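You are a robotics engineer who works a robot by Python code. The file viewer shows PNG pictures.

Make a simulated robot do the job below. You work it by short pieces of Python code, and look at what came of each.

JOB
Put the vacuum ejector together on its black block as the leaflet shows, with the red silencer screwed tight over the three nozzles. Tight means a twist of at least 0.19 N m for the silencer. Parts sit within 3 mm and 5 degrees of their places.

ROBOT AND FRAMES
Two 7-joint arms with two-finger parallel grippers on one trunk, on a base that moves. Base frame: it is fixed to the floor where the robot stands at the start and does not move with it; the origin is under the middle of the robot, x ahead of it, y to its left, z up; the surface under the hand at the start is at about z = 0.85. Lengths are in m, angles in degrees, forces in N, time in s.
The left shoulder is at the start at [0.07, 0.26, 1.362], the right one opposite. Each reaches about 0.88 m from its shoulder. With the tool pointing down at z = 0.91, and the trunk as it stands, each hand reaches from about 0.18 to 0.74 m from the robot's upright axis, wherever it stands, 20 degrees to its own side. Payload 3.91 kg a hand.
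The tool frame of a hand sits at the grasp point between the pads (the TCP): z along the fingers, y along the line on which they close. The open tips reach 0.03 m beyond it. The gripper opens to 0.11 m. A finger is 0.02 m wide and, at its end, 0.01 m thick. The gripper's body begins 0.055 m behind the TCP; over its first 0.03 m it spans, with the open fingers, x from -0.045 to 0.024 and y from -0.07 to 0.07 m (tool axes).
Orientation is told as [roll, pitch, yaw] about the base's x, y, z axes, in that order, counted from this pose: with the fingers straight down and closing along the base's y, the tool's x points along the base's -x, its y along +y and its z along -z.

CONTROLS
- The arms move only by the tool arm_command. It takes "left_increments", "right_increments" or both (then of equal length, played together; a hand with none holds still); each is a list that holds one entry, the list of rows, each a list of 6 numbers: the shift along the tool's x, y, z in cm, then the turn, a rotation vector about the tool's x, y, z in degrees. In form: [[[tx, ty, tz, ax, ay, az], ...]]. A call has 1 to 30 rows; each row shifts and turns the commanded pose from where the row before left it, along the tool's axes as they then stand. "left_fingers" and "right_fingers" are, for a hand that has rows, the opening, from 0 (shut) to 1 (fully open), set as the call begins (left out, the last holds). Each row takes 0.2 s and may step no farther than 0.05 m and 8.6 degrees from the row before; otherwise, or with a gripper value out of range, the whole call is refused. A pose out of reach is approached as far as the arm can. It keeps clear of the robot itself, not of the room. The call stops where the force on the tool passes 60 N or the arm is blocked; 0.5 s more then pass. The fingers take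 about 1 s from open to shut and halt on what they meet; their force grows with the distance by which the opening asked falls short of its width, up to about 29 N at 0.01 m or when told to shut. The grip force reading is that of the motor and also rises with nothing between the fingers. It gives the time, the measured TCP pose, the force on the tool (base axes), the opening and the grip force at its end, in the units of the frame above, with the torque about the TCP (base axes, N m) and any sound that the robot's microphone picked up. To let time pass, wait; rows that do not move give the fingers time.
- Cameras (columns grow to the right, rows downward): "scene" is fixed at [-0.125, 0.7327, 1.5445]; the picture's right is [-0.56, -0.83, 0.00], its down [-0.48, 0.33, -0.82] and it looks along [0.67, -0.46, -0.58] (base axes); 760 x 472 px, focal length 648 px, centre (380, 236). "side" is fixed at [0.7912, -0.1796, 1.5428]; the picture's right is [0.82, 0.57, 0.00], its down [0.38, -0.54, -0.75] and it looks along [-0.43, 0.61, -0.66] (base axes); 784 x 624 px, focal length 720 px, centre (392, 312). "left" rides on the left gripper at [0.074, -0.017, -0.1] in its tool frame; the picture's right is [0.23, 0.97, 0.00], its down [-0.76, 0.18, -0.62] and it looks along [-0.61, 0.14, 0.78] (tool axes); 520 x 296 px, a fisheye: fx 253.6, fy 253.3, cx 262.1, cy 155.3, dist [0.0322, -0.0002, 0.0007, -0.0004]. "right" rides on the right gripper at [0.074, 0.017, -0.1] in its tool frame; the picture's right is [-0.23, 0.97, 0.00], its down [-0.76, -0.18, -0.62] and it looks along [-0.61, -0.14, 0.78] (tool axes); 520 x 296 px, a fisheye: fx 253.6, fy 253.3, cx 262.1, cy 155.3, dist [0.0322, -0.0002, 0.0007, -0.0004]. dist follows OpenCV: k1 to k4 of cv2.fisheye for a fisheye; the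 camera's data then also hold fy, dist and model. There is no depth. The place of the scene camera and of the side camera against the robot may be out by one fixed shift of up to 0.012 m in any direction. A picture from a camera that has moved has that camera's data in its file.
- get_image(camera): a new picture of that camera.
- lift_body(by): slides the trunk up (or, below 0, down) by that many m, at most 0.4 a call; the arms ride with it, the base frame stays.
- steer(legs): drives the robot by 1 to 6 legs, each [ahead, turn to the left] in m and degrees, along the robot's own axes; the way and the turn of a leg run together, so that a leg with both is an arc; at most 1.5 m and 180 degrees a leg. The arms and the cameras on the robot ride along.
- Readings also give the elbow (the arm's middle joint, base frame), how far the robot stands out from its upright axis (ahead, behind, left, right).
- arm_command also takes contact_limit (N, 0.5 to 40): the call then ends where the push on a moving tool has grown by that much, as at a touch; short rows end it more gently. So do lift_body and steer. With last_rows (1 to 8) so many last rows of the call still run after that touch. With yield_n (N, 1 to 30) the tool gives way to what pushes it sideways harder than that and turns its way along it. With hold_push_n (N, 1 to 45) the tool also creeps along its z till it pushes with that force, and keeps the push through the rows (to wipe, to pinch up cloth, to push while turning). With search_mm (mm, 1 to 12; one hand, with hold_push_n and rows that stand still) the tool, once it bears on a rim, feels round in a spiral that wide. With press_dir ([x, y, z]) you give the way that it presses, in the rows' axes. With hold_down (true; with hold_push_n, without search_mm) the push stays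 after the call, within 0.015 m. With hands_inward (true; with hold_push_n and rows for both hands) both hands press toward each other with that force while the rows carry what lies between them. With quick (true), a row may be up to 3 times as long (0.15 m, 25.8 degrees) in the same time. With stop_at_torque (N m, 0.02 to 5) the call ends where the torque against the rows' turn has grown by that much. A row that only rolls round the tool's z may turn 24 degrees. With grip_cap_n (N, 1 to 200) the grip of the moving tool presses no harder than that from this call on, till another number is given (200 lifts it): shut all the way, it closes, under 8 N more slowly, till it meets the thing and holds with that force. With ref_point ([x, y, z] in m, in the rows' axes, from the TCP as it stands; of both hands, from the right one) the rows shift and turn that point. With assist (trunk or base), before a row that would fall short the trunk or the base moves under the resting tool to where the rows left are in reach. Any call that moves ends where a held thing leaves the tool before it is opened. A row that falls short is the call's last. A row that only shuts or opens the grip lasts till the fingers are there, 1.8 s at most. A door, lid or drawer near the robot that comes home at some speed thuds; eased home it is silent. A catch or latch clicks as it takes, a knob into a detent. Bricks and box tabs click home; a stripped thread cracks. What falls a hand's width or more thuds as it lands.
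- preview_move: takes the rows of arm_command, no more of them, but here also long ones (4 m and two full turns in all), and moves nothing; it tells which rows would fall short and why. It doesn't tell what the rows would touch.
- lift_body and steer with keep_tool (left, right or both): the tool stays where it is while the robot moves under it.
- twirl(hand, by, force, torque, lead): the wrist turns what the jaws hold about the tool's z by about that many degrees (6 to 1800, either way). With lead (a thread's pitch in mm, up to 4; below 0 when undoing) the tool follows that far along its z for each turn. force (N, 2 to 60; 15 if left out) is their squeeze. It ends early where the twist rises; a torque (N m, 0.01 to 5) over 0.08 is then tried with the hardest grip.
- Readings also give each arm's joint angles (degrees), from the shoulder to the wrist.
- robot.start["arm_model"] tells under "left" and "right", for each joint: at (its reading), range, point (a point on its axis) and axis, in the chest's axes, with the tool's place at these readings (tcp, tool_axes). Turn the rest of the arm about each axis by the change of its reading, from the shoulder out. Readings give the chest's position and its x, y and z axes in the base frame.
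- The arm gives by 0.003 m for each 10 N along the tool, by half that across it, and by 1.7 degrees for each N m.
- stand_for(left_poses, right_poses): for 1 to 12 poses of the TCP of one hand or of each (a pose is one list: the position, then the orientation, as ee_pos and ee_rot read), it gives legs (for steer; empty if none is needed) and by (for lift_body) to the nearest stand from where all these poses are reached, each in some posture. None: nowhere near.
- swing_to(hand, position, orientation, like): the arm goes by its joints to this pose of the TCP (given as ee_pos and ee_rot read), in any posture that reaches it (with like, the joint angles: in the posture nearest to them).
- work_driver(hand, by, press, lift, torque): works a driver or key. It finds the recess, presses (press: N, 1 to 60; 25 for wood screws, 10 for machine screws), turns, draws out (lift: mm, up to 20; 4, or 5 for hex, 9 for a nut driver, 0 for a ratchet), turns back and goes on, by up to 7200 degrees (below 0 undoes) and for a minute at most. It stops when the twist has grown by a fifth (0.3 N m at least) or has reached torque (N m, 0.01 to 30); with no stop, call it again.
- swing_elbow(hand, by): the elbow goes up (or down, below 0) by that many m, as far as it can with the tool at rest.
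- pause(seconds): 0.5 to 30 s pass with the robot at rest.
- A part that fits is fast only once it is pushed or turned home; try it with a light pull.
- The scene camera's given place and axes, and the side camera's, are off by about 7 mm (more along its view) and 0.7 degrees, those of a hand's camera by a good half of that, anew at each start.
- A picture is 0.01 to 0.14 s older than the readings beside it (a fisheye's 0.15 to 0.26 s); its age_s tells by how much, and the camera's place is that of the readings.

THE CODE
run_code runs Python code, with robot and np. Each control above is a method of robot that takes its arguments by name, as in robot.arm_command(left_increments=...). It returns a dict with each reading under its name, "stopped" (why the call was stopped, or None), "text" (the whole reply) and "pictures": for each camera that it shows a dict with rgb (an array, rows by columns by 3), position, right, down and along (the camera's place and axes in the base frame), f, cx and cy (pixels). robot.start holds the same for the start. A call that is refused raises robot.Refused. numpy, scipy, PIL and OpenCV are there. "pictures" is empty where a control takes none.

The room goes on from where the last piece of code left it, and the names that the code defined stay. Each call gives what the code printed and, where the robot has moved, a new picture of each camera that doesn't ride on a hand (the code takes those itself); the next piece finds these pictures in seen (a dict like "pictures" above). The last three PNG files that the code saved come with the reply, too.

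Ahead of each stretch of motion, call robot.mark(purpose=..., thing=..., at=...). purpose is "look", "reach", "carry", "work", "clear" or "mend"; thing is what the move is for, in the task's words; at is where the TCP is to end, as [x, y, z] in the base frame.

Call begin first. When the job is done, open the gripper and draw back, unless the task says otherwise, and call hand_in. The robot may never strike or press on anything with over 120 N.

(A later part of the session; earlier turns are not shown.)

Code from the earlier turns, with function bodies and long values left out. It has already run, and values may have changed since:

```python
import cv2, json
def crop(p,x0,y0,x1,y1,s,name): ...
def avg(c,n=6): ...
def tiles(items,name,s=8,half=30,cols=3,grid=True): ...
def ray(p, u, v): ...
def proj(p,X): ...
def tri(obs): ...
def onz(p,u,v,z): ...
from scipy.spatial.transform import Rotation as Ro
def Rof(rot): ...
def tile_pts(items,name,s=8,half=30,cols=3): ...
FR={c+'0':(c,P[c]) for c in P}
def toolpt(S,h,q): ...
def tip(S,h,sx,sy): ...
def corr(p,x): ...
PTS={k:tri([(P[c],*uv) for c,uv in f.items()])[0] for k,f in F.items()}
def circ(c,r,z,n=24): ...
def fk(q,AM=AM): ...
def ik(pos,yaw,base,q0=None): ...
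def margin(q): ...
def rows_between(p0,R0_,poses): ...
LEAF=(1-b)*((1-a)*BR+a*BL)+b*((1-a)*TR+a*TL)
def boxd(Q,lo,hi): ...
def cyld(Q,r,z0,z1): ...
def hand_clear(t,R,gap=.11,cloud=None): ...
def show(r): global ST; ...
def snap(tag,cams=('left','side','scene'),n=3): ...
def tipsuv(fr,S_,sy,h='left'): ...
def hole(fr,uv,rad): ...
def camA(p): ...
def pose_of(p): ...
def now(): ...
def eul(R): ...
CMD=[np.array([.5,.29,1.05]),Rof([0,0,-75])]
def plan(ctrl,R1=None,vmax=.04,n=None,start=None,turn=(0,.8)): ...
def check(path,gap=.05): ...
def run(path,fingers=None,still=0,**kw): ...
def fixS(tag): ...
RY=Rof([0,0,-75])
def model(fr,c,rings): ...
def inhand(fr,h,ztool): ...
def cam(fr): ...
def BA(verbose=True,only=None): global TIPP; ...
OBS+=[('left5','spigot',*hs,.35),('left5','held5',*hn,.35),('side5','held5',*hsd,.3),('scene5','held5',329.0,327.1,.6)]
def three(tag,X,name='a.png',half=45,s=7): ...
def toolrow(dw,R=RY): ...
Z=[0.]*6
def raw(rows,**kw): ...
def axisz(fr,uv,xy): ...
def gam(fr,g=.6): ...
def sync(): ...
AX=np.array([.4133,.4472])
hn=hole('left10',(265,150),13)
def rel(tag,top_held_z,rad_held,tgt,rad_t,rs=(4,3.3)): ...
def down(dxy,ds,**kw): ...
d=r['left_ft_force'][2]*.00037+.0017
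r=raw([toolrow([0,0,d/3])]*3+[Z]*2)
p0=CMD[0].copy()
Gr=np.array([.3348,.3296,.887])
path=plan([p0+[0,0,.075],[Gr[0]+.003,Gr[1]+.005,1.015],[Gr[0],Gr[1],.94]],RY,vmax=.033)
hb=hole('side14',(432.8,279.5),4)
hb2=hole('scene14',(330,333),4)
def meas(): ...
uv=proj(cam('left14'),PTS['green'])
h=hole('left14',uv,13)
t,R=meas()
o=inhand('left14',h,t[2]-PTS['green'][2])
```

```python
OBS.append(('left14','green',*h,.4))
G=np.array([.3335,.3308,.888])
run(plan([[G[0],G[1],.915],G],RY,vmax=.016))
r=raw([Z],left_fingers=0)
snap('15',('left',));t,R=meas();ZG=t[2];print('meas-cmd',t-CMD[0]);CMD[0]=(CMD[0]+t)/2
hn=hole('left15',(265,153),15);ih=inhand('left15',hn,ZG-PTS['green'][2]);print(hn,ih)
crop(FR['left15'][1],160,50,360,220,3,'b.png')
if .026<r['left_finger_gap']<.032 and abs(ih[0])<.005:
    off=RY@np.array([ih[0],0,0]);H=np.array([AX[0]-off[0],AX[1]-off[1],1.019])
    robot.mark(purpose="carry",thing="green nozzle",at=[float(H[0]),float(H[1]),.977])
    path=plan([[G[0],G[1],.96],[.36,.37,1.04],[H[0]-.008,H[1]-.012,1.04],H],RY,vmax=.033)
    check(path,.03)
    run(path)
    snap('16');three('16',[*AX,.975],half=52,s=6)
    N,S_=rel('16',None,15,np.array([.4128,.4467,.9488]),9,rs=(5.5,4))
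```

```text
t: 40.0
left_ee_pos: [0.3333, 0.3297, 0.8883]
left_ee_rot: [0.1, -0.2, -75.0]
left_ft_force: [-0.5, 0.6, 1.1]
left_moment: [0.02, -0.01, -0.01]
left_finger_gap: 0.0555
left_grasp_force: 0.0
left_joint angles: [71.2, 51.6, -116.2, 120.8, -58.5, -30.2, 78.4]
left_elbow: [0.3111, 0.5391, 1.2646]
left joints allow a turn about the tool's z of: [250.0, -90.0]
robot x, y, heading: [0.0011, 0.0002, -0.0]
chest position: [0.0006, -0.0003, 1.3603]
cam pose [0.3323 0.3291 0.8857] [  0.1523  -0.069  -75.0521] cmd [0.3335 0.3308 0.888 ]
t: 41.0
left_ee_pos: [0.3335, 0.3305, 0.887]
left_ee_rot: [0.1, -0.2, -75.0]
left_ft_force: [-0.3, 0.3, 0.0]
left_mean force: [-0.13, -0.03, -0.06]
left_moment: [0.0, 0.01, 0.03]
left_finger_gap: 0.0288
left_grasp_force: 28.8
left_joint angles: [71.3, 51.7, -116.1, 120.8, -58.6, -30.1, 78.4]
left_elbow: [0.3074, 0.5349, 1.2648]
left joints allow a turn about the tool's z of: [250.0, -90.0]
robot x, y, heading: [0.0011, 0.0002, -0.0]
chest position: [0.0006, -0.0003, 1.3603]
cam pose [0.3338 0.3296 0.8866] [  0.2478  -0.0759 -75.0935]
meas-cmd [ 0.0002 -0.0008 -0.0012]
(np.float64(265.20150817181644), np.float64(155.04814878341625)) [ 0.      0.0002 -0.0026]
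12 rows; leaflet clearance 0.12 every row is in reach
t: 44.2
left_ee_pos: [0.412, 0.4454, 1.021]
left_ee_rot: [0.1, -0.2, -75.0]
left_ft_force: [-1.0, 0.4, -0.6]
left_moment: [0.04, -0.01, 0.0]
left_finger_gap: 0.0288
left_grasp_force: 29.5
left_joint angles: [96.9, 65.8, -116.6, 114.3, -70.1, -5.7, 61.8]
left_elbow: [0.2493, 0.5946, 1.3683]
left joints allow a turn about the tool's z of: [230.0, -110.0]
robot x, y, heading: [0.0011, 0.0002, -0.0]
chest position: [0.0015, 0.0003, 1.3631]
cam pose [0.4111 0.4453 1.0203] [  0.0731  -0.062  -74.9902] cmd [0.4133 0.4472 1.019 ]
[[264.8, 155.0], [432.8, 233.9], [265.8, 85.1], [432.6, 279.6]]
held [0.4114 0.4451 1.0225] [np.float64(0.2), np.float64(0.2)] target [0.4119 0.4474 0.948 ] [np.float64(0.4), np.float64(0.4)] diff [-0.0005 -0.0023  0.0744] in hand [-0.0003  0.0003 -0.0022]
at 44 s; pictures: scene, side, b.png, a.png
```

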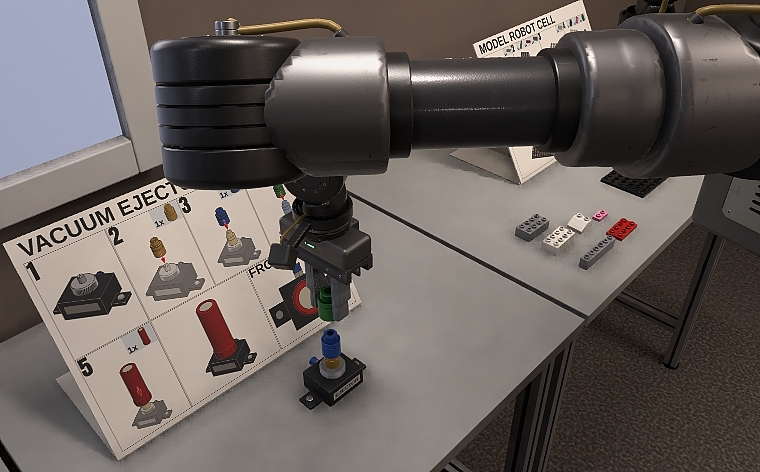

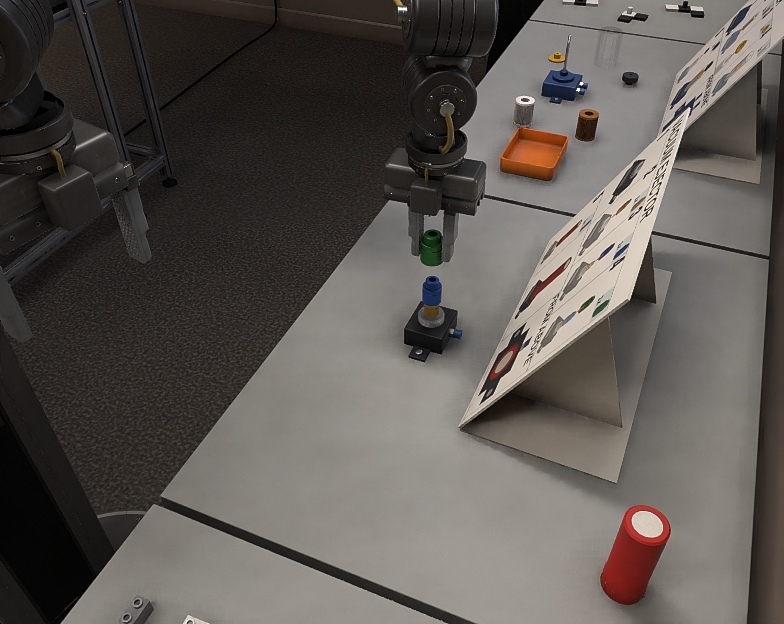

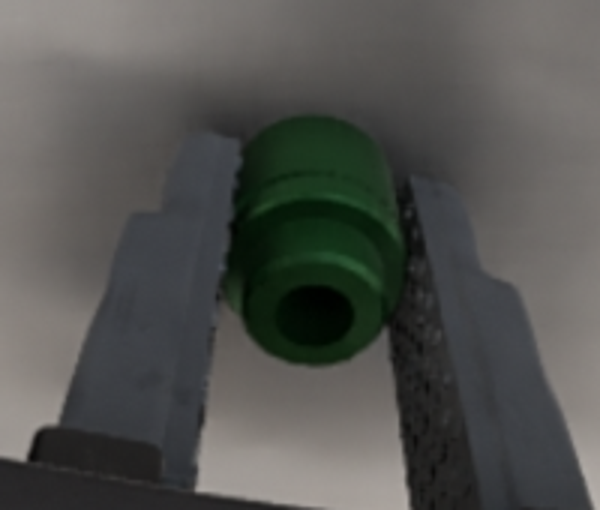

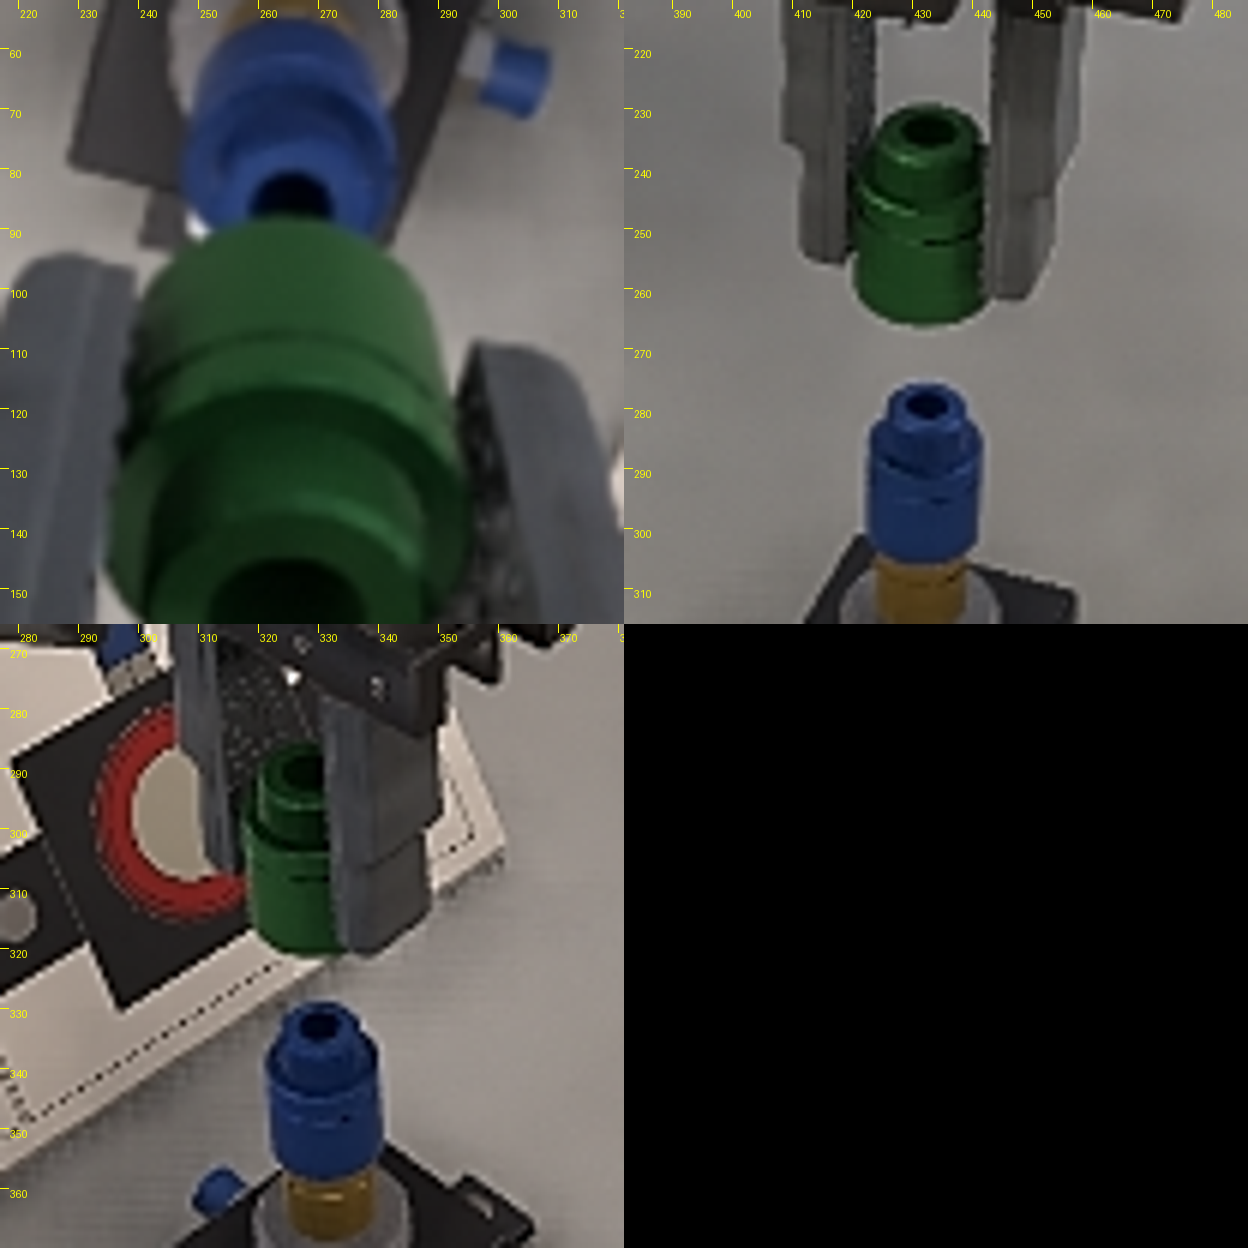

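```python
r=down([-.0004,.0],[.004,.009,.014,.019,.024,.028,.031,.034,.036,.038,.040,.042,.044,.0455,.047,.0485],contact_limit=5)
snap('17');three('17',[*AX,.95],half=50,s=6)
h=hole('side17',(433.3,262),5.5);print(h,axisz('side17',h,PTS['spigot']),hole('left17',hn,15))
```

```text
t: 47.9
left_ee_pos: [0.4137, 0.446, 0.9772]
left_ee_rot: [0.1, -0.2, -75.0]
left_ft_force: [-0.4, 0.4, 0.9]
left_moment: [-0.01, 0.01, -0.05]
left_finger_gap: 0.0288
left_grasp_force: 29.2
left_joint angles: [90.2, 64.1, -117.2, 109.9, -64.2, -8.9, 58.8]
left_elbow: [0.2608, 0.5875, 1.3468]
right_ee_pos: [0.3125, 0.0483, 1.1881]
right_ee_rot: [0.0, 0.1, 0.0]
right_ft_force: [-0.2, 0.1, 1.0]
right_moment: [-0.03, 0.0, 0.02]
right_finger_gap: 0.1099
right_grasp_force: 0.1
right_joint angles: [117.3, -10.0, -95.5, 120.3, -67.1, 17.9, -137.4]
right_elbow: [0.3993, -0.164, 1.5273]
left joints allow a turn about the tool's z of: [230.0, -110.0]
trunk travel left (down, up): [-0.872, 0.068]
robot x, y, heading: [0.0011, 0.0002, -0.0]
stands out: [0.481, 0.284, 0.667, 0.326]
chest position: [0.0011, 0.0002, 1.363]
chest axes: [[1.0, 0.0, 0.0001], [0.0, 1.0, -0.0002], [-0.0001, 0.0002, 1.0]]
stopped in row 16 (left hand): the force on the tool changed by as much as was asked; the commanded pose now lies on the row's line, as far along as the tool got
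cam pose [0.4133 0.4456 0.9769] [  0.0534  -0.1249 -74.9074] cmd [0.4129 0.4472 0.9705]
(np.float64(433.47450302506485), np.float64(261.8367528754737)) [0.4128 0.4473 0.9778] (np.float64(264.92313892662276), np.float64(154.978083651674))
at 48 s; pictures: scene, side, a.png
```

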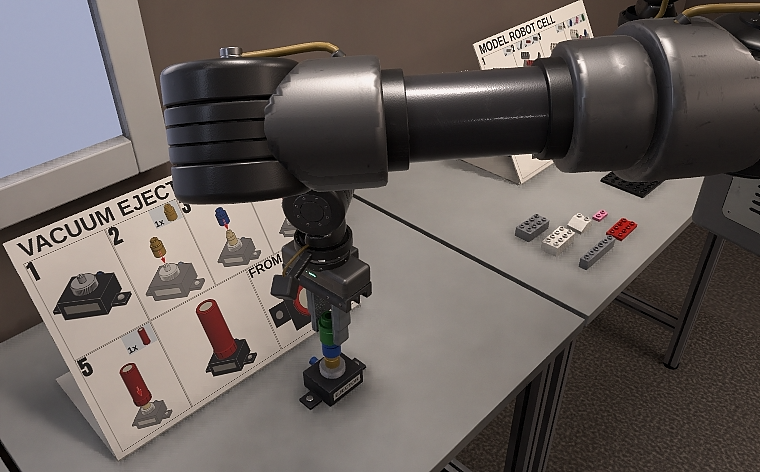

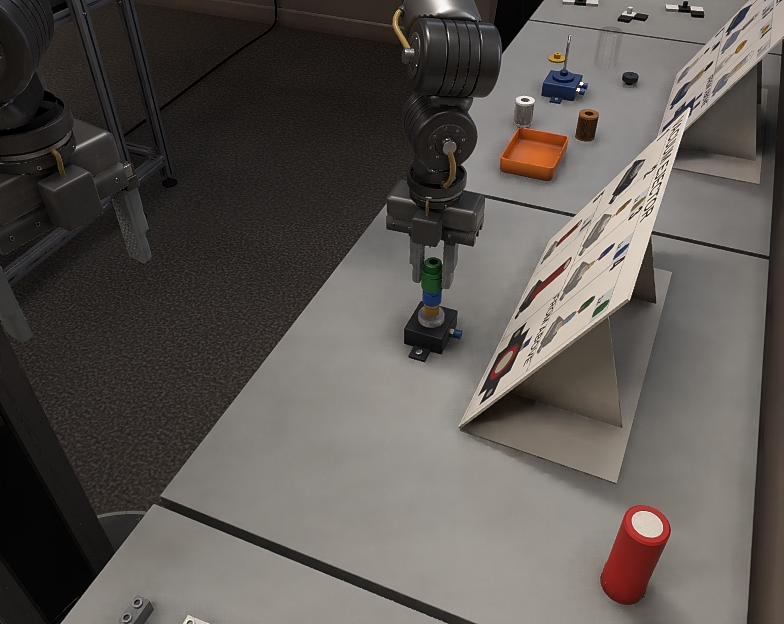

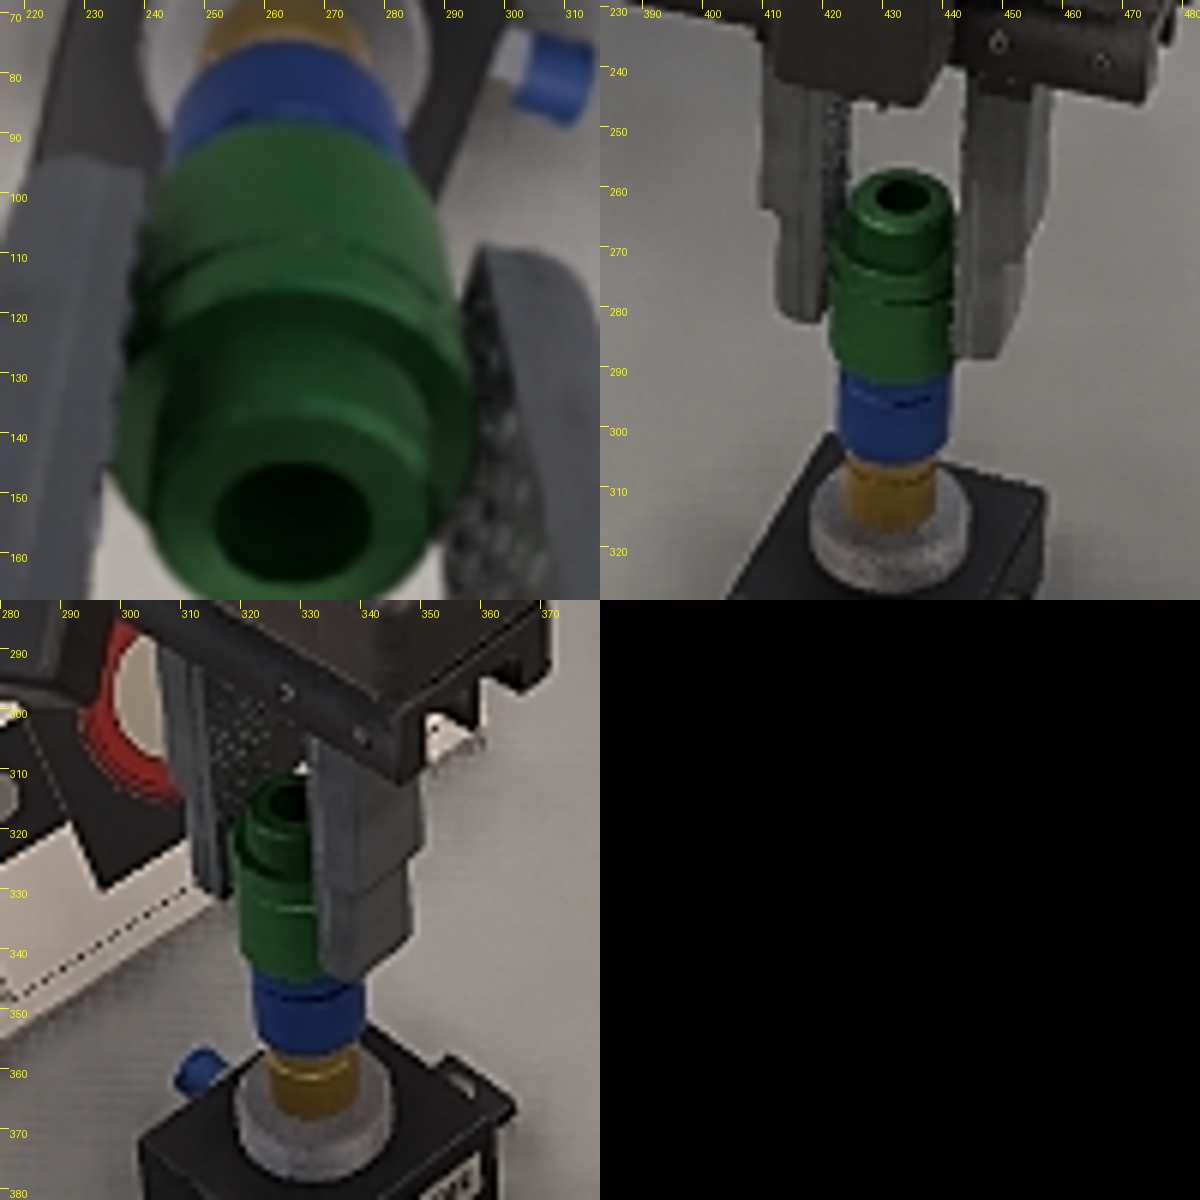

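```python
robot.mark(purpose="work",thing="green nozzle",at=[.4135,.446,.977])
r=raw([Z]*4,hold_push_n=15)
d=r['left_ft_force'][2]*.00037
robot.mark(purpose="clear",thing="green nozzle",at=[.4135,.446,1.04])
r=raw([toolrow([0,0,d]),Z],left_fingers=.65)
sync();p0=CMD[0].copy()
run(plan([[p0[0],p0[1],1.04]],RY,vmax=.025))
snap('18')
hb=hole('side18',(433.4,262),5.5);hb2=hole('scene18',(329,316),5.5);print(hb,hb2,tri([(cam('side18'),*hb),(cam('scene18'),*hb2)]))
three('18',[*AX,.95],half=50,s=6)
qc=ST['left_joint angles']
for bh in (-18,-20,-22,-25,-28):
    print(bh)
    for k,p in [('sil',[.7708,.2462,.935]),('silup',[.7708,.2462,1.01]),('blkup',[.4133,.4472,1.085]),('blk',[.4133,.4472,.965])]:
        q,e,pts=ik(p,-40,(0,0,bh,1.362),qc);print('   ',k,q.round(0),round(e,1),'m',margin(q).min().round(0),pts[3].round(2))
for yaw in (0,-20,-40,-60,-97): print(yaw,[hand_clear(np.array([x,y,z]),Rof([0,0,yaw]),.072).min().round(3) for x,y,z in ((.6,.23,1.04),(.66,.22,1.035),(.72,.225,1.03),(.771,.246,1.01),(.771,.246,.935))])
```

```text
t: 49.0
left_ee_pos: [0.4134, 0.4457, 0.9771]
left_ee_rot: [0.4, 0.1, -75.0]
left_ft_force: [-0.8, 2.0, 15.2]
left_mean force: [0.07, 2.29, 11.34]
left_moment: [0.09, 0.11, -0.01]
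left_finger_gap: 0.0288
left_grasp_force: 29.1
left_joint angles: [89.9, 64.0, -117.1, 109.7, -64.2, -9.1, 58.7]
left_elbow: [0.26, 0.5879, 1.3479]
left joints allow a turn about the tool's z of: [230.0, -110.0]
robot x, y, heading: [0.0011, 0.0002, -0.0]
chest position: [-0.0014, -0.001, 1.3624]
cam pose [0.4131 0.4449 0.9758] [  0.2545   0.1642 -75.0086]
t: 50.1
left_ee_pos: [0.4125, 0.4454, 0.9756]
left_ee_rot: [0.3, 0.2, -75.0]
left_ft_force: [-0.4, 0.4, 0.6]
left_moment: [0.02, 0.0, 0.0]
left_finger_gap: 0.0714
left_grasp_force: 0.1
left_joint angles: [89.9, 64.0, -117.1, 110.2, -64.4, -9.4, 59.2]
left_elbow: [0.2597, 0.5896, 1.3438]
left joints allow a turn about the tool's z of: [230.0, -110.0]
robot x, y, heading: [0.0011, 0.0002, -0.0]
chest position: [0.0012, 0.0011, 1.3628]
cam pose [0.4124 0.4448 0.9763] [  0.1554   0.242  -75.0536]
t: 51.3
left_ee_pos: [0.4125, 0.4455, 1.0409]
left_ee_rot: [0.0, -0.4, -74.9]
left_ft_force: [-0.4, 0.2, 0.0]
left_moment: [0.0, -0.03, -0.01]
left_finger_gap: 0.0714
left_grasp_force: 0.1
left_joint angles: [97.9, 66.8, -113.1, 115.5, -74.2, -3.8, 62.6]
left_elbow: [0.2446, 0.5971, 1.3753]
left joints allow a turn about the tool's z of: [230.0, -110.0]
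robot x, y, heading: [0.0011, 0.0002, -0.0]
chest position: [0.0009, 0.0006, 1.3628]
cam pose [0.4123 0.4453 1.0413] [ -0.0475  -0.2366 -74.8953] cmd [0.4124 0.4451 1.04  ]
(np.float64(433.4797758707042), np.float64(261.97015863384183)) (np.float64(329.46939203968435), np.float64(315.67819408639946)) (array([0.4136, 0.4457, 0.9789]), [np.float64(0.1), np.float64(0.1)])
-18
    sil [  78.   19. -145.   18.  -48.   47.   92.] 1.2 m 2.0 [0.51 0.22 1.26]
    silup [  90.   25. -138.   34.  -58.   38.   89.] 0.0 m 9.0 [0.52 0.25 1.34]
    blkup [ 66. 100. -74. 128. -82.  -1.  97.] 0.0 m 2.0 [0.23 0.59 1.39]
    blk [  90.   94. -122.  118.  -61.  -14.   88.] 0.0 m 23.0 [0.26 0.59 1.35]
-20
    sil [  81.   25. -143.   30.  -46.   41.   95.] 0.0 m 4.0 [0.53 0.24 1.29]
    silup [  90.   30. -131.   36.  -63.   32.   85.] 0.0 m 16.0 [0.53 0.26 1.34]
    blkup [ 72. 103. -80. 129. -82.  -1.  96.] 0.0 m 2.0 [0.23 0.59 1.39]
    blk [  91.   98. -123.  118.  -61.  -15.   87.] 0.0 m 23.0 [0.26 0.58 1.35]
-22
    sil [  81.   30. -136.   32.  -51.   35.   90.] 0.0 m 11.0 [0.53 0.25 1.29]
    silup [  89.   35. -124.   39.  -66.   26.   82.] 0.0 m 18.0 [0.54 0.27 1.34]
    blkup [ 76. 107. -83. 129. -82.  -1.  94.] 0.0 m 2.0 [0.23 0.59 1.39]
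    blk [  91.  101. -123.  119.  -62.  -15.   86.] 0.0 m 22.0 [0.26 0.58 1.34]
-25
    sil [  81.   36. -125.   36.  -57.   27.   85.] 0.0 m 22.0 [0.54 0.26 1.29]
    silup [  89.   42. -118.   44.  -69.   19.   81.] 0.0 m 15.0 [0.54 0.29 1.34]
    blkup [ 79. 112. -87. 130. -82.  -1.  92.] 0.0 m 2.0 [0.22 0.58 1.39]
    blk [  92.  107. -123.  119.  -62.  -15.   84.] 0.0 m 22.0 [0.25 0.58 1.34]
-28
    sil [  80.   43. -118.   40.  -60.   20.   83.] 0.0 m 24.0 [0.55 0.27 1.3 ]
    silup [  89.   48. -114.   49.  -70.   16.   82.] 0.0 m 14.0 [0.55 0.3  1.34]
    blkup [ 81. 118. -89. 130. -82.  -1.  90.] 0.0 m 2.0 [0.22 0.57 1.39]
    blk [  91.  112. -123.  119.  -62.  -15.   81.] 0.0 m 22.0 [0.25 0.57 1.34]
0 [np.float64(0.055), np.float64(0.062), np.float64(0.061), np.float64(0.076), np.float64(0.076)]
-20 [np.float64(0.055), np.float64(0.057), np.float64(0.066), np.float64(0.054), np.float64(0.053)]
-40 [np.float64(0.06), np.float64(0.062), np.float64(0.054), np.float64(0.027), np.float64(0.035)]
-60 [np.float64(0.065), np.float64(0.065), np.float64(0.023), np.float64(0.023), np.float64(0.029)]
-97 [np.float64(0.055), np.float64(0.018), np.float64(0.012), np.float64(0.058), np.float64(0.068)]
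at 51 s; pictures: scene, side, a.png
```

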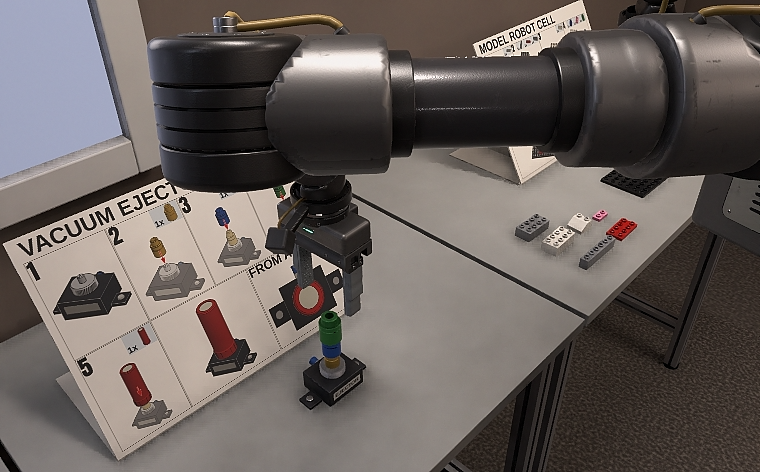

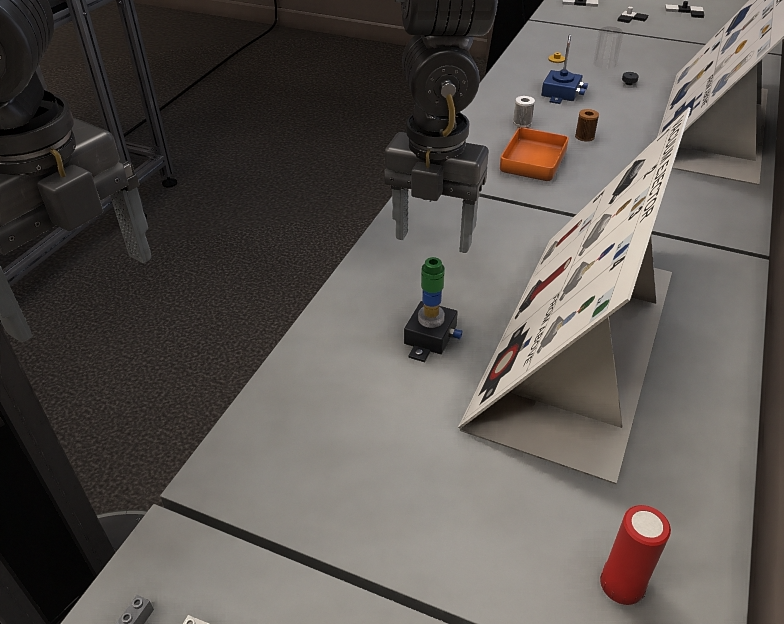

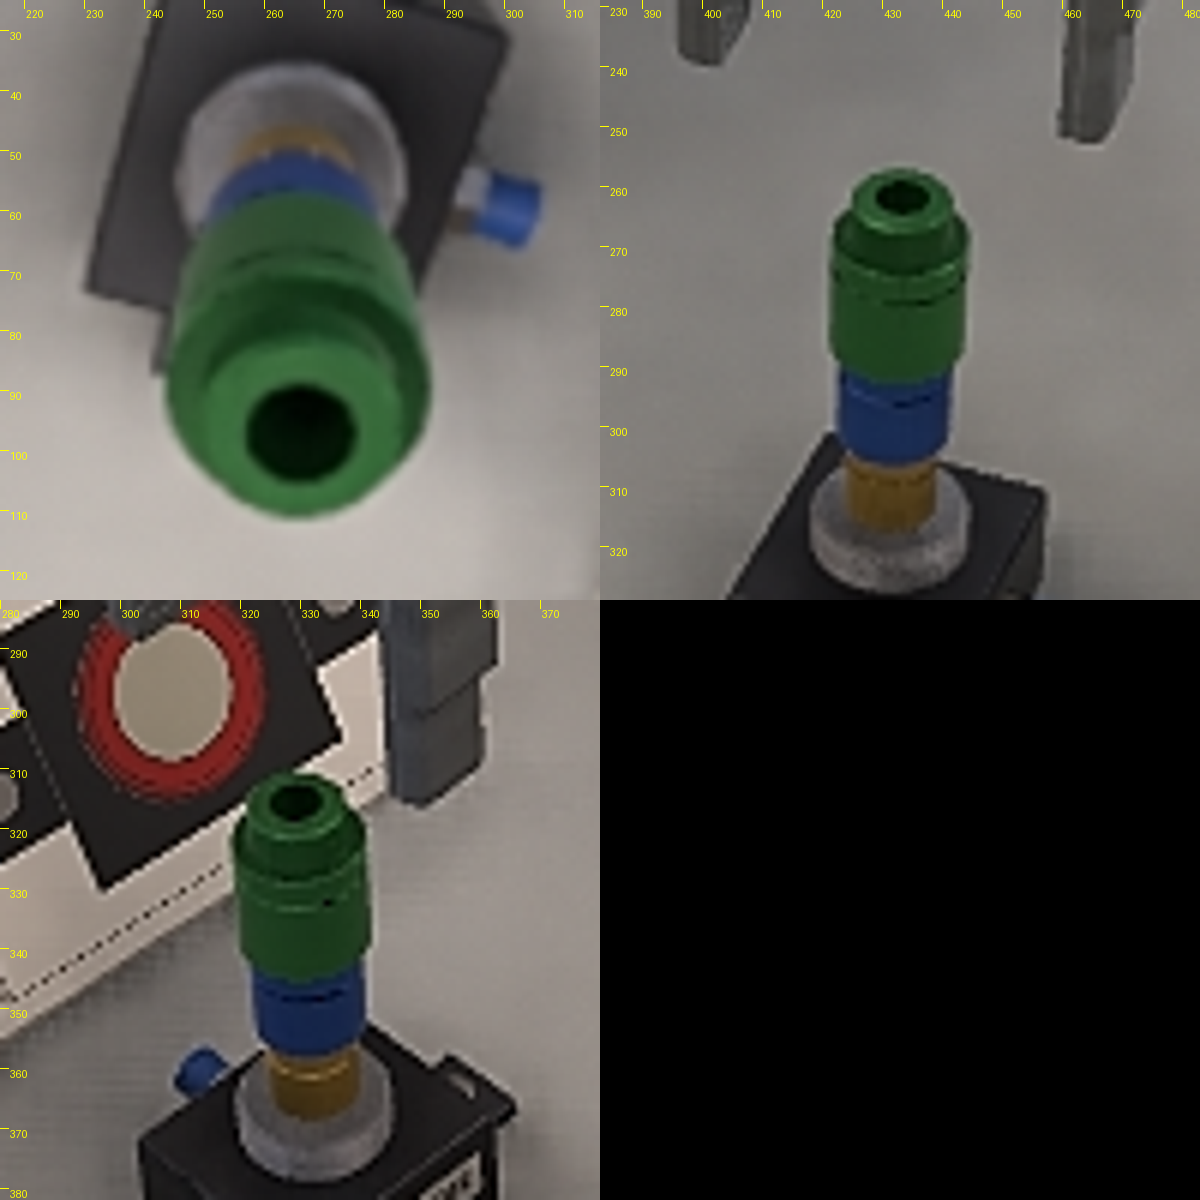

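```python
hg=hole('left18',(266,97),12)
OBS+=[('side18','gtop',*hb,.3),('scene18','gtop',*hb2,.3),('left18','gtop',*hg,.35)]
cl=[]
for a in np.linspace(0,-25,11):
    Rz=Ro.from_euler('z',a,degrees=True).as_matrix();cl.append(hand_clear(Rz@CMD[0],Rz@CMD[1],.072).min())
print(np.round(cl,3))
if min(cl)>.04:
    robot.mark(purpose="reach",thing="red silencer",at=[.771,.246,.935])
    show(robot.steer(legs=[[0,-25]]))
    sync();print(CMD[0],eul(CMD[1]))
    snap('19')
    RS=Rof([0,0,-15])
    path=plan([[.66,.21,1.04],[.765,.235,1.04],[.7708,.2462,1.01]],RS,vmax=.035,turn=(0,.9))
    check(path,.072)
    crop(FR['left19'][1],0,0,520,296,2,'a.png')
```

```text
[0.113 0.1   0.088 0.076 0.065 0.055 0.046 0.043 0.057 0.08  0.083]
t: 53.4
left_ee_pos: [0.5622, 0.2292, 1.0411]
left_ee_rot: [-0.1, -0.1, -99.9]
left_ft_force: [-0.3, 0.1, 0.2]
left_moment: [-0.02, -0.03, 0.02]
left_finger_gap: 0.0714
left_grasp_force: 0.1
left_joint angles: [97.8, 66.7, -113.1, 115.3, -74.2, -3.8, 62.6]
left_elbow: [0.4755, 0.4359, 1.3709]
robot x, y, heading: [0.0042, -0.0026, -24.9]
chest position: [-0.001, -0.0007, 1.3623]
[0.5619 0.2283 1.0409] [ -0.117   -0.1316 -99.8821]
18 rows; leaflet clearance 0.062 every row is in reach
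at 53 s; pictures: scene, side, a.png
```

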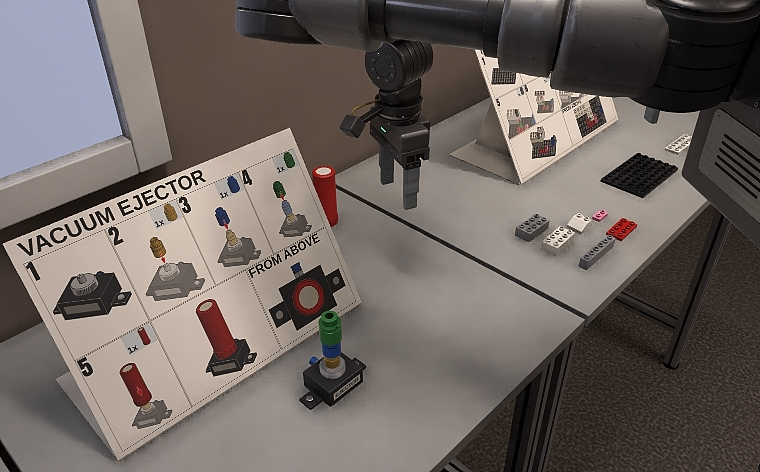

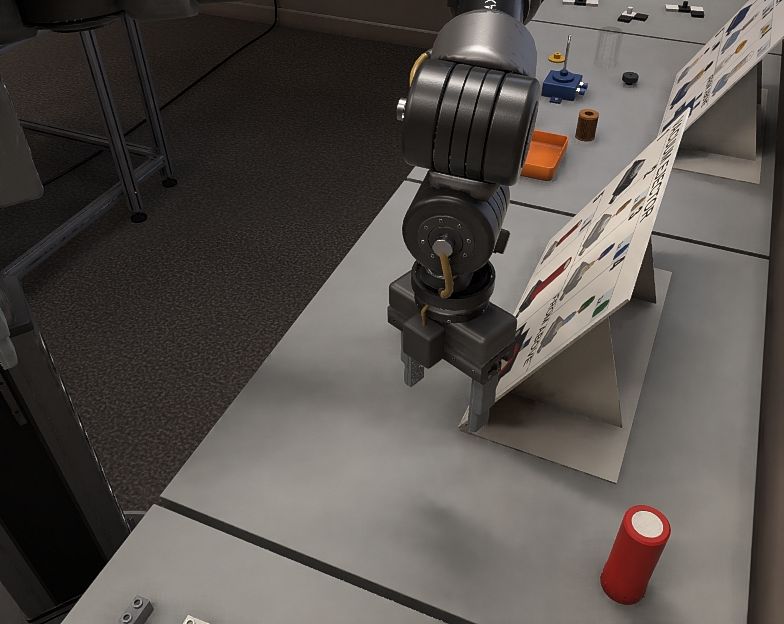

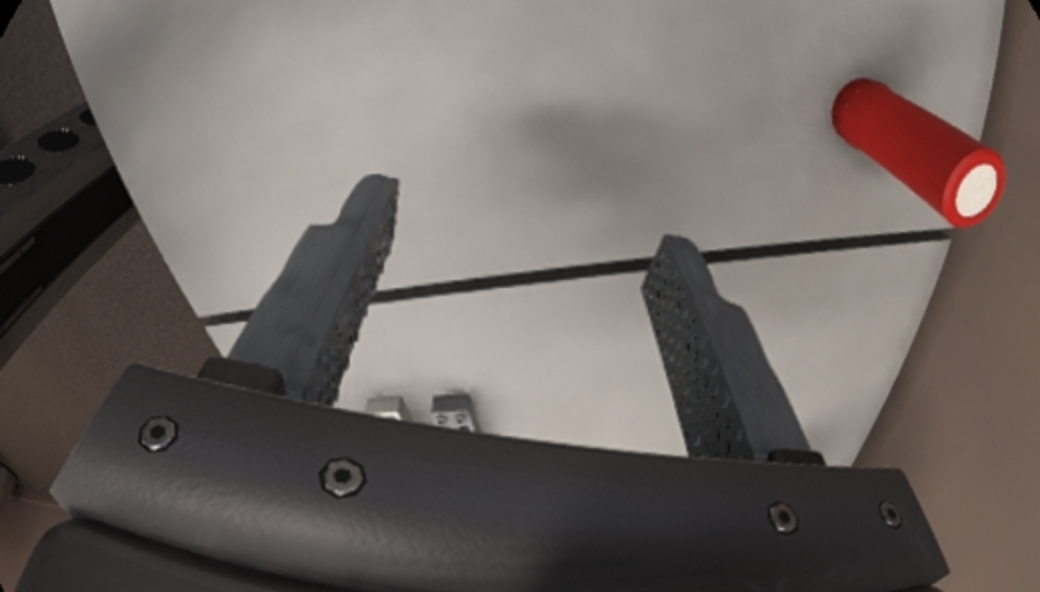

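```python
def segd(a,b,Q=LEAF):
    s=np.clip((Q-a)@(b-a)/((b-a)@(b-a)),0,1);return np.linalg.norm(Q-a-s[:,None]*(b-a),axis=1).min()
def armcheck(path):
    q=ST['left_joint angles'];out=[]
    for p,R in path:
        q,e,pts=ik(p,eul(R)[2],(0,0,ST['robot x, y, heading'][2],ST['chest position'][2]),q)
        out.append(min(segd(pts[3],pts[4]),segd(pts[4],pts[5]))-.06)
    print(np.round(out,3),q.round(0));return min(out)
def disc(fr,uv,rad):
    a=FR[fr][1]['rgb'];g=a[...,1]
    u,v=int(uv[0]),int(uv[1]);hi=np.median(g[v-2:v+3,u-2:u+3])
    m=(g>.62*hi).astype(np.uint8);n,lab=cv2.connectedComponents(m,connectivity=4)
    Y,X=np.nonzero(lab==lab[v,u]);return X.mean()+.5,Y.mean()+.5,len(X)
d19=disc('left19',(488,95),15);print(d19,proj(cam('left19'),PTS['sil']),disc('side19',(647,524),20),disc('scene19',(323,171),9))
if armcheck(path)>.03:
    run(path)
    snap('20')
    uv=proj(cam('left20'),PTS['sil']);d20=disc('left20',uv,30);print(uv,d20)
    t,R=meas();o=inhand('left20',d20[:2],t[2]-PTS['sil'][2]);print(o,t+R@o)
    crop(FR['left20'][1],0,0,520,296,2,'a.png')
```

```text
(np.float64(488.2473404255319), np.float64(95.30319148936171), 376) [489.7287  93.3766] (np.float64(647.4546165884194), np.float64(524.2856025039124), 639) (np.float64(323.42134831460675), np.float64(171.26404494382024), 89)
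[0.143 0.14  0.136 0.131 0.127 0.122 0.118 0.115 0.113 0.113 0.113 0.113
 0.113 0.112 0.109 0.105 0.102 0.1  ] [  87.   41. -113.   42.  -71.   17.  103.]
t: 57.5
left_ee_pos: [0.7712, 0.2477, 1.01]
left_ee_rot: [-0.2, 0.2, -14.8]
left_ft_force: [-0.4, 0.9, 0.3]
left_moment: [0.03, 0.03, -0.02]
left_finger_gap: 0.0714
left_grasp_force: 0.0
left_joint angles: [87.8, 41.8, -114.1, 42.8, -70.8, 17.5, 104.4]
left_elbow: [0.5438, 0.2916, 1.3403]
left joints allow a turn about the tool's z of: [290.0, -80.0]
robot x, y, heading: [0.0042, -0.0026, -24.9]
chest position: [0.0015, 0.0003, 1.3628]
cam pose [0.7702 0.2466 1.0098] [ -0.1559   0.0359 -14.8326] cmd [0.7708 0.2462 1.01  ]
[263.7739 102.1599] (np.float64(262.43093727977447), np.float64(101.73044397463002), 1419)
[-0.0006 -0.0009  0.0504] [0.7709 0.246  0.9595]
at 57 s; pictures: scene, side, a.png
```

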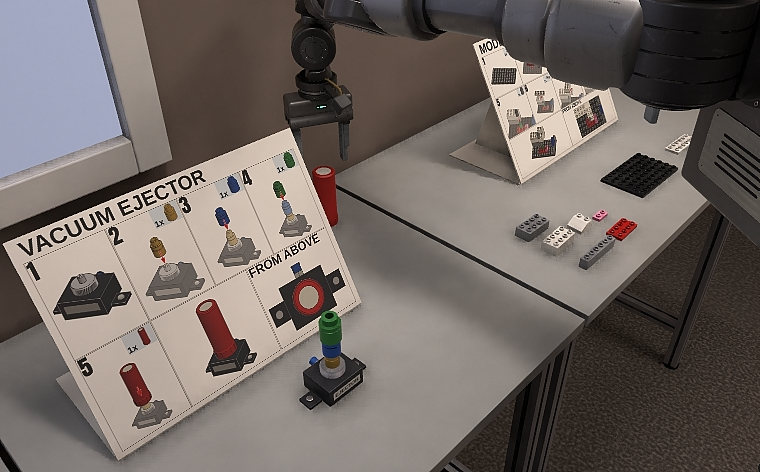

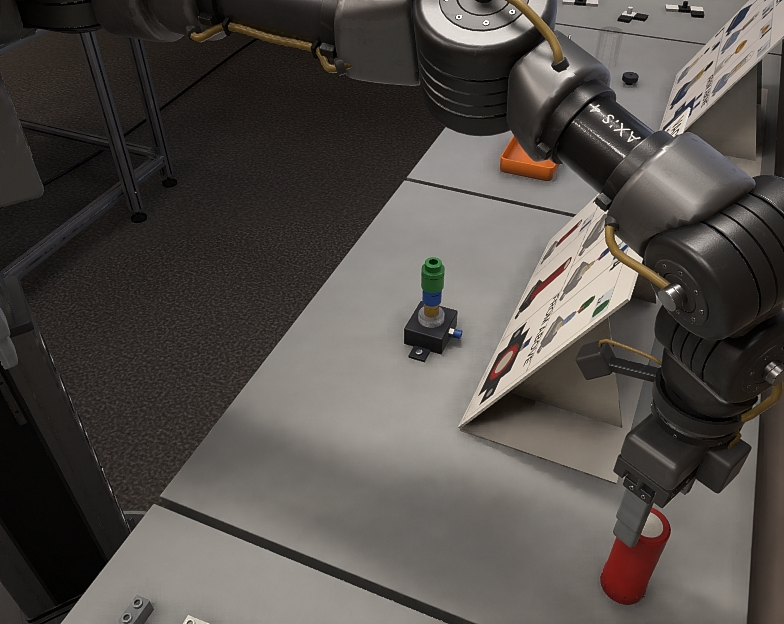

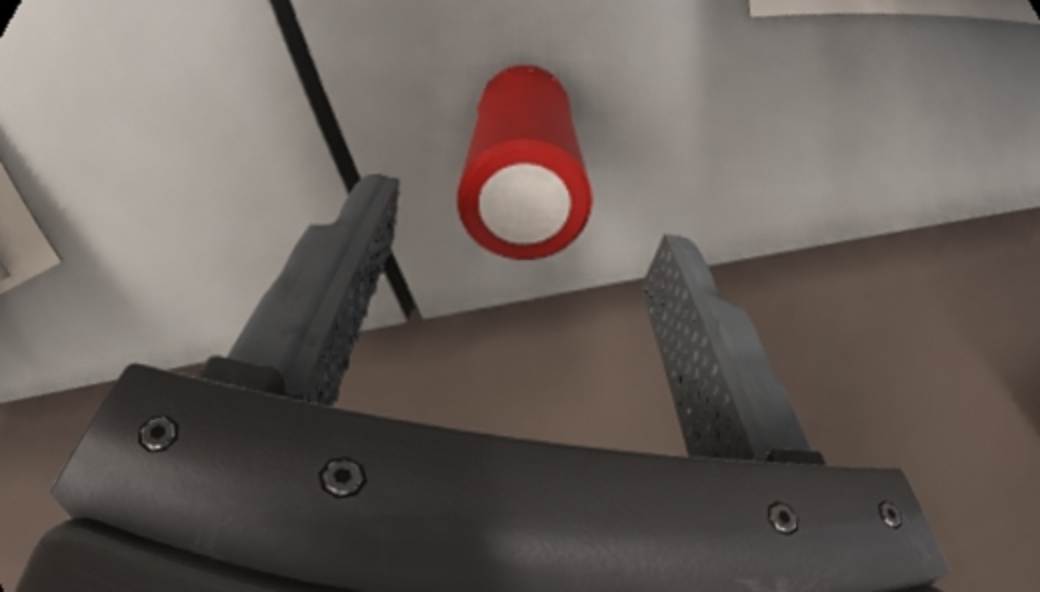

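```python
G=np.array([.7709,.246,.937])
path=plan([G],RS,vmax=.02);check(path,.072);armcheck(path)
run(path)
r=raw([Z],left_fingers=0)
snap('21',('left',));t,R=meas();ZG=t[2];print('meas-cmd',t-CMD[0]);CMD[0]=(CMD[0]+t)/2
uv=proj(cam('left21'),PTS['sil']);d21=disc('left21',uv,30);ih=inhand('left21',d21[:2],ZG-PTS['sil'][2]);print(uv,d21,ih)
crop(FR['left21'][1],0,0,520,296,2,'a.png')
pA=plan([[.771,.246,1.0],[.68,.215,1.04],[.52,.24,1.085],[.43,.36,1.09],[AX[0],AX[1],1.085]],RS,vmax=.04)
check(pA,.042);armcheck(pA)
print(robot.preview_move(left_increments=[rows_between(*CMD,pA[2::3]+[pA[-1],(np.array([*AX,.965]),RS)])])['text'])
```

```text
6 rows; leaflet clearance 0.062 every row is in reach
[0.098 0.091 0.084 0.079 0.077 0.077] [  78.   35. -118.   30.  -63.   24.  103.]
t: 59.0
left_ee_pos: [0.7713, 0.2471, 0.9381]
left_ee_rot: [-0.2, 0.2, -14.8]
left_ft_force: [0.5, -0.4, 0.7]
left_moment: [0.03, 0.02, 0.02]
left_finger_gap: 0.0714
left_grasp_force: 0.1
left_joint angles: [79.3, 36.4, -118.6, 32.4, -62.0, 23.7, 104.4]
left_elbow: [0.543, 0.2596, 1.2866]
left joints allow a turn about the tool's z of: [300.0, -80.0]
robot x, y, heading: [0.0042, -0.0026, -24.9]
chest position: [-0.0005, 0.0003, 1.3621]
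cam pose [0.7696 0.2469 0.9385] [ -0.1582   0.0292 -14.9585] cmd [0.7709 0.246  0.937 ]
t: 60.2
left_ee_pos: [0.771, 0.2472, 0.9377]
left_ee_rot: [-0.2, 0.2, -14.8]
left_ft_force: [-0.8, -0.6, -0.6]
left_mean force: [-0.06, -0.25, -0.02]
left_moment: [-0.03, 0.02, 0.0]
left_finger_gap: 0.0429
left_grasp_force: 28.8
left_joint angles: [79.3, 36.5, -118.4, 32.6, -62.1, 23.4, 104.3]
left_elbow: [0.543, 0.2596, 1.2866]
left joints allow a turn about the tool's z of: [300.0, -80.0]
robot x, y, heading: [0.0042, -0.0026, -24.9]
chest position: [-0.0005, 0.0003, 1.3621]
cam pose [0.7692 0.247  0.9381] [ -0.1037   0.0452 -14.9647]
meas-cmd [-0.0008  0.0011  0.0009]
[263.0307 188.335 ] (np.float64(261.02650814150104), np.float64(147.3741961682355), 150218) [ 0.0176 -0.0056 -0.0216]
21 rows; leaflet clearance 0.056 left hand would fall short: row 14, 15, 16, 17, 18, 19, 20 (row 14: joint 3, 5 at its end (1 is at the shoulder); short by 0.004 m and 0.0 degrees; another posture of the arm reaches the last pose; with assist the robot looks for a place from which the rows are in reach)
[0.076 0.078 0.081 0.086 0.092 0.099 0.106 0.116 0.13  0.148 0.167 0.185
 0.2   0.208 0.203 0.196 0.23  0.232 0.232 0.232 0.232] [ 72. 112. -83. 130. -78.  -1. 118.]
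left hand would fall short: row 5, 6, 7, 8, 9 (row 5: joint 3, 5 at its end (1 is at the shoulder); short by 0.038 m and 0.0 degrees; another posture of the arm reaches the last pose; with assist the robot looks for a place from which the rows are in reach)
at 60 s; pictures: scene, side, a.png
```

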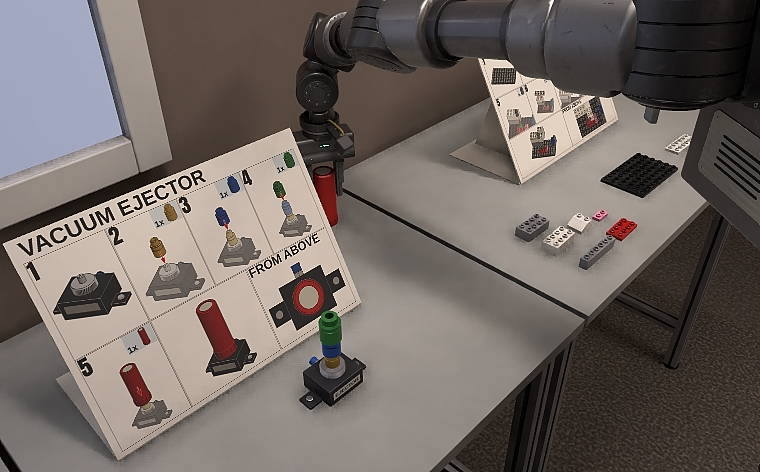

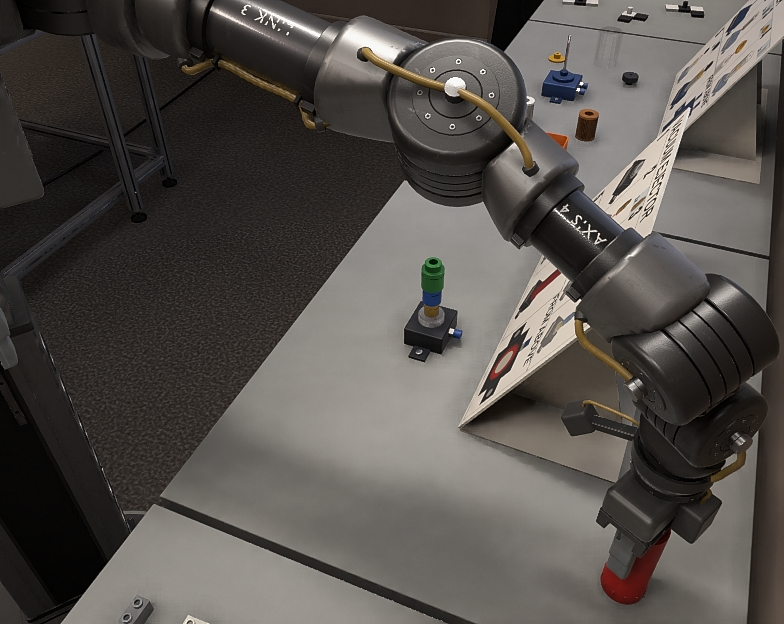

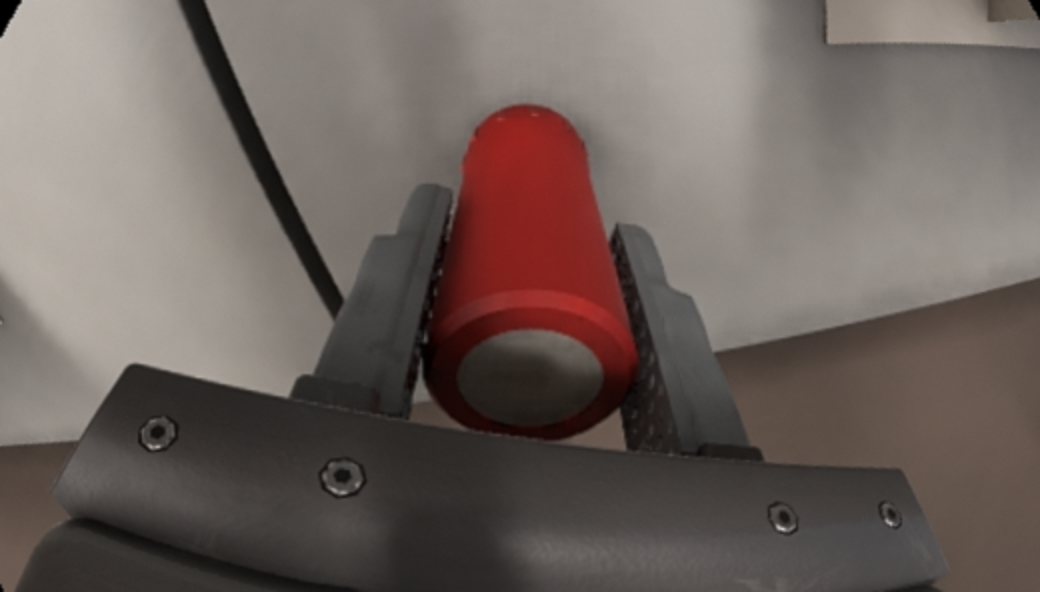

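```python
def disc(fr,uv,rad=None):
    a=FR[fr][1]['rgb'];u,v=int(uv[0]),int(uv[1])
    m=(a[...,1]>.6*a[...,0]).astype(np.uint8);n,lab=cv2.connectedComponents(m,connectivity=4)
    Y,X=np.nonzero(lab==lab[v,u]);return X.mean()+.5,Y.mean()+.5,len(X)
d21=disc('left21',(265,188));print(d21,inhand('left21',d21[:2],ZG-PTS['sil'][2]))
W=Ro.from_euler('z',-24.9,degrees=True).as_matrix()@np.array([AX[0],AX[1],1.088]);print(W)
path=plan([[.771,.246,1.0],[.69,.215,1.07],W],RS,vmax=.04)
check(path,.043);armcheck(path)
pv=robot.preview_move(left_increments=[rows_between(*CMD,path)])['text']
if pv.startswith('every'):
    robot.mark(purpose="carry",thing="red silencer",at=[float(AX[0]),float(AX[1]),.975])
    r=run(path)
    if not r['stopped'] and r['left_ee_pos'][2]>1.083:
        show(robot.steer(legs=[[0,24.9]]))
        snap('22');print(meas()[0],eul(meas()[1]),disc('left22',(265,188)))
        three('22',[*AX,1.0],half=70,s=4)
```

```text
(np.float64(264.99908858913597), np.float64(188.75847612103536), 2743) [-0.0016  0.0003 -0.0216]
[0.5632 0.2316 1.088 ]
11 rows; leaflet clearance 0.057 every row is in reach
[0.077 0.08  0.088 0.099 0.113 0.124 0.134 0.147 0.159 0.168 0.171] [ 102.   68. -108.  117.  -82.    1.  149.]
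t: 62.9
left_ee_pos: [0.5632, 0.2336, 1.0874]
left_ee_rot: [-0.2, 0.1, -14.9]
left_ft_force: [-0.2, 0.2, -1.1]
left_moment: [0.02, 0.0, -0.01]
left_finger_gap: 0.0429
left_grasp_force: 29.0
left_joint angles: [107.9, 67.5, -116.1, 117.9, -78.4, 1.7, 149.1]
left_elbow: [0.4649, 0.4447, 1.3997]
left joints allow a turn about the tool's z of: [320.0, -20.0]
robot x, y, heading: [0.0042, -0.0026, -24.9]
chest position: [-0.0003, 0.0004, 1.3624]
cam pose [0.5638 0.2326 1.0873] [ -0.1792   0.0111 -14.8684] cmd [0.5632 0.2316 1.088 ]
t: 65.1
left_ee_pos: [0.4153, 0.4492, 1.0873]
left_ee_rot: [-0.1, 0.2, 9.9]
left_ft_force: [0.0, 0.5, -1.0]
left_moment: [0.01, -0.02, -0.03]
left_finger_gap: 0.0429
left_grasp_force: 28.2
left_joint angles: [107.7, 67.5, -116.0, 117.6, -78.4, 1.7, 149.0]
left_elbow: [0.2396, 0.5996, 1.402]
robot x, y, heading: [0.0008, 0.0004, -0.4]
chest position: [0.0011, 0.0024, 1.3608]
[0.4151 0.4492 1.0866] [-0.1308  0.1319  9.911 ] (np.float64(257.07758590382707), np.float64(149.76034466999008), 142223)
at 65 s; pictures: scene, side, a.png
```

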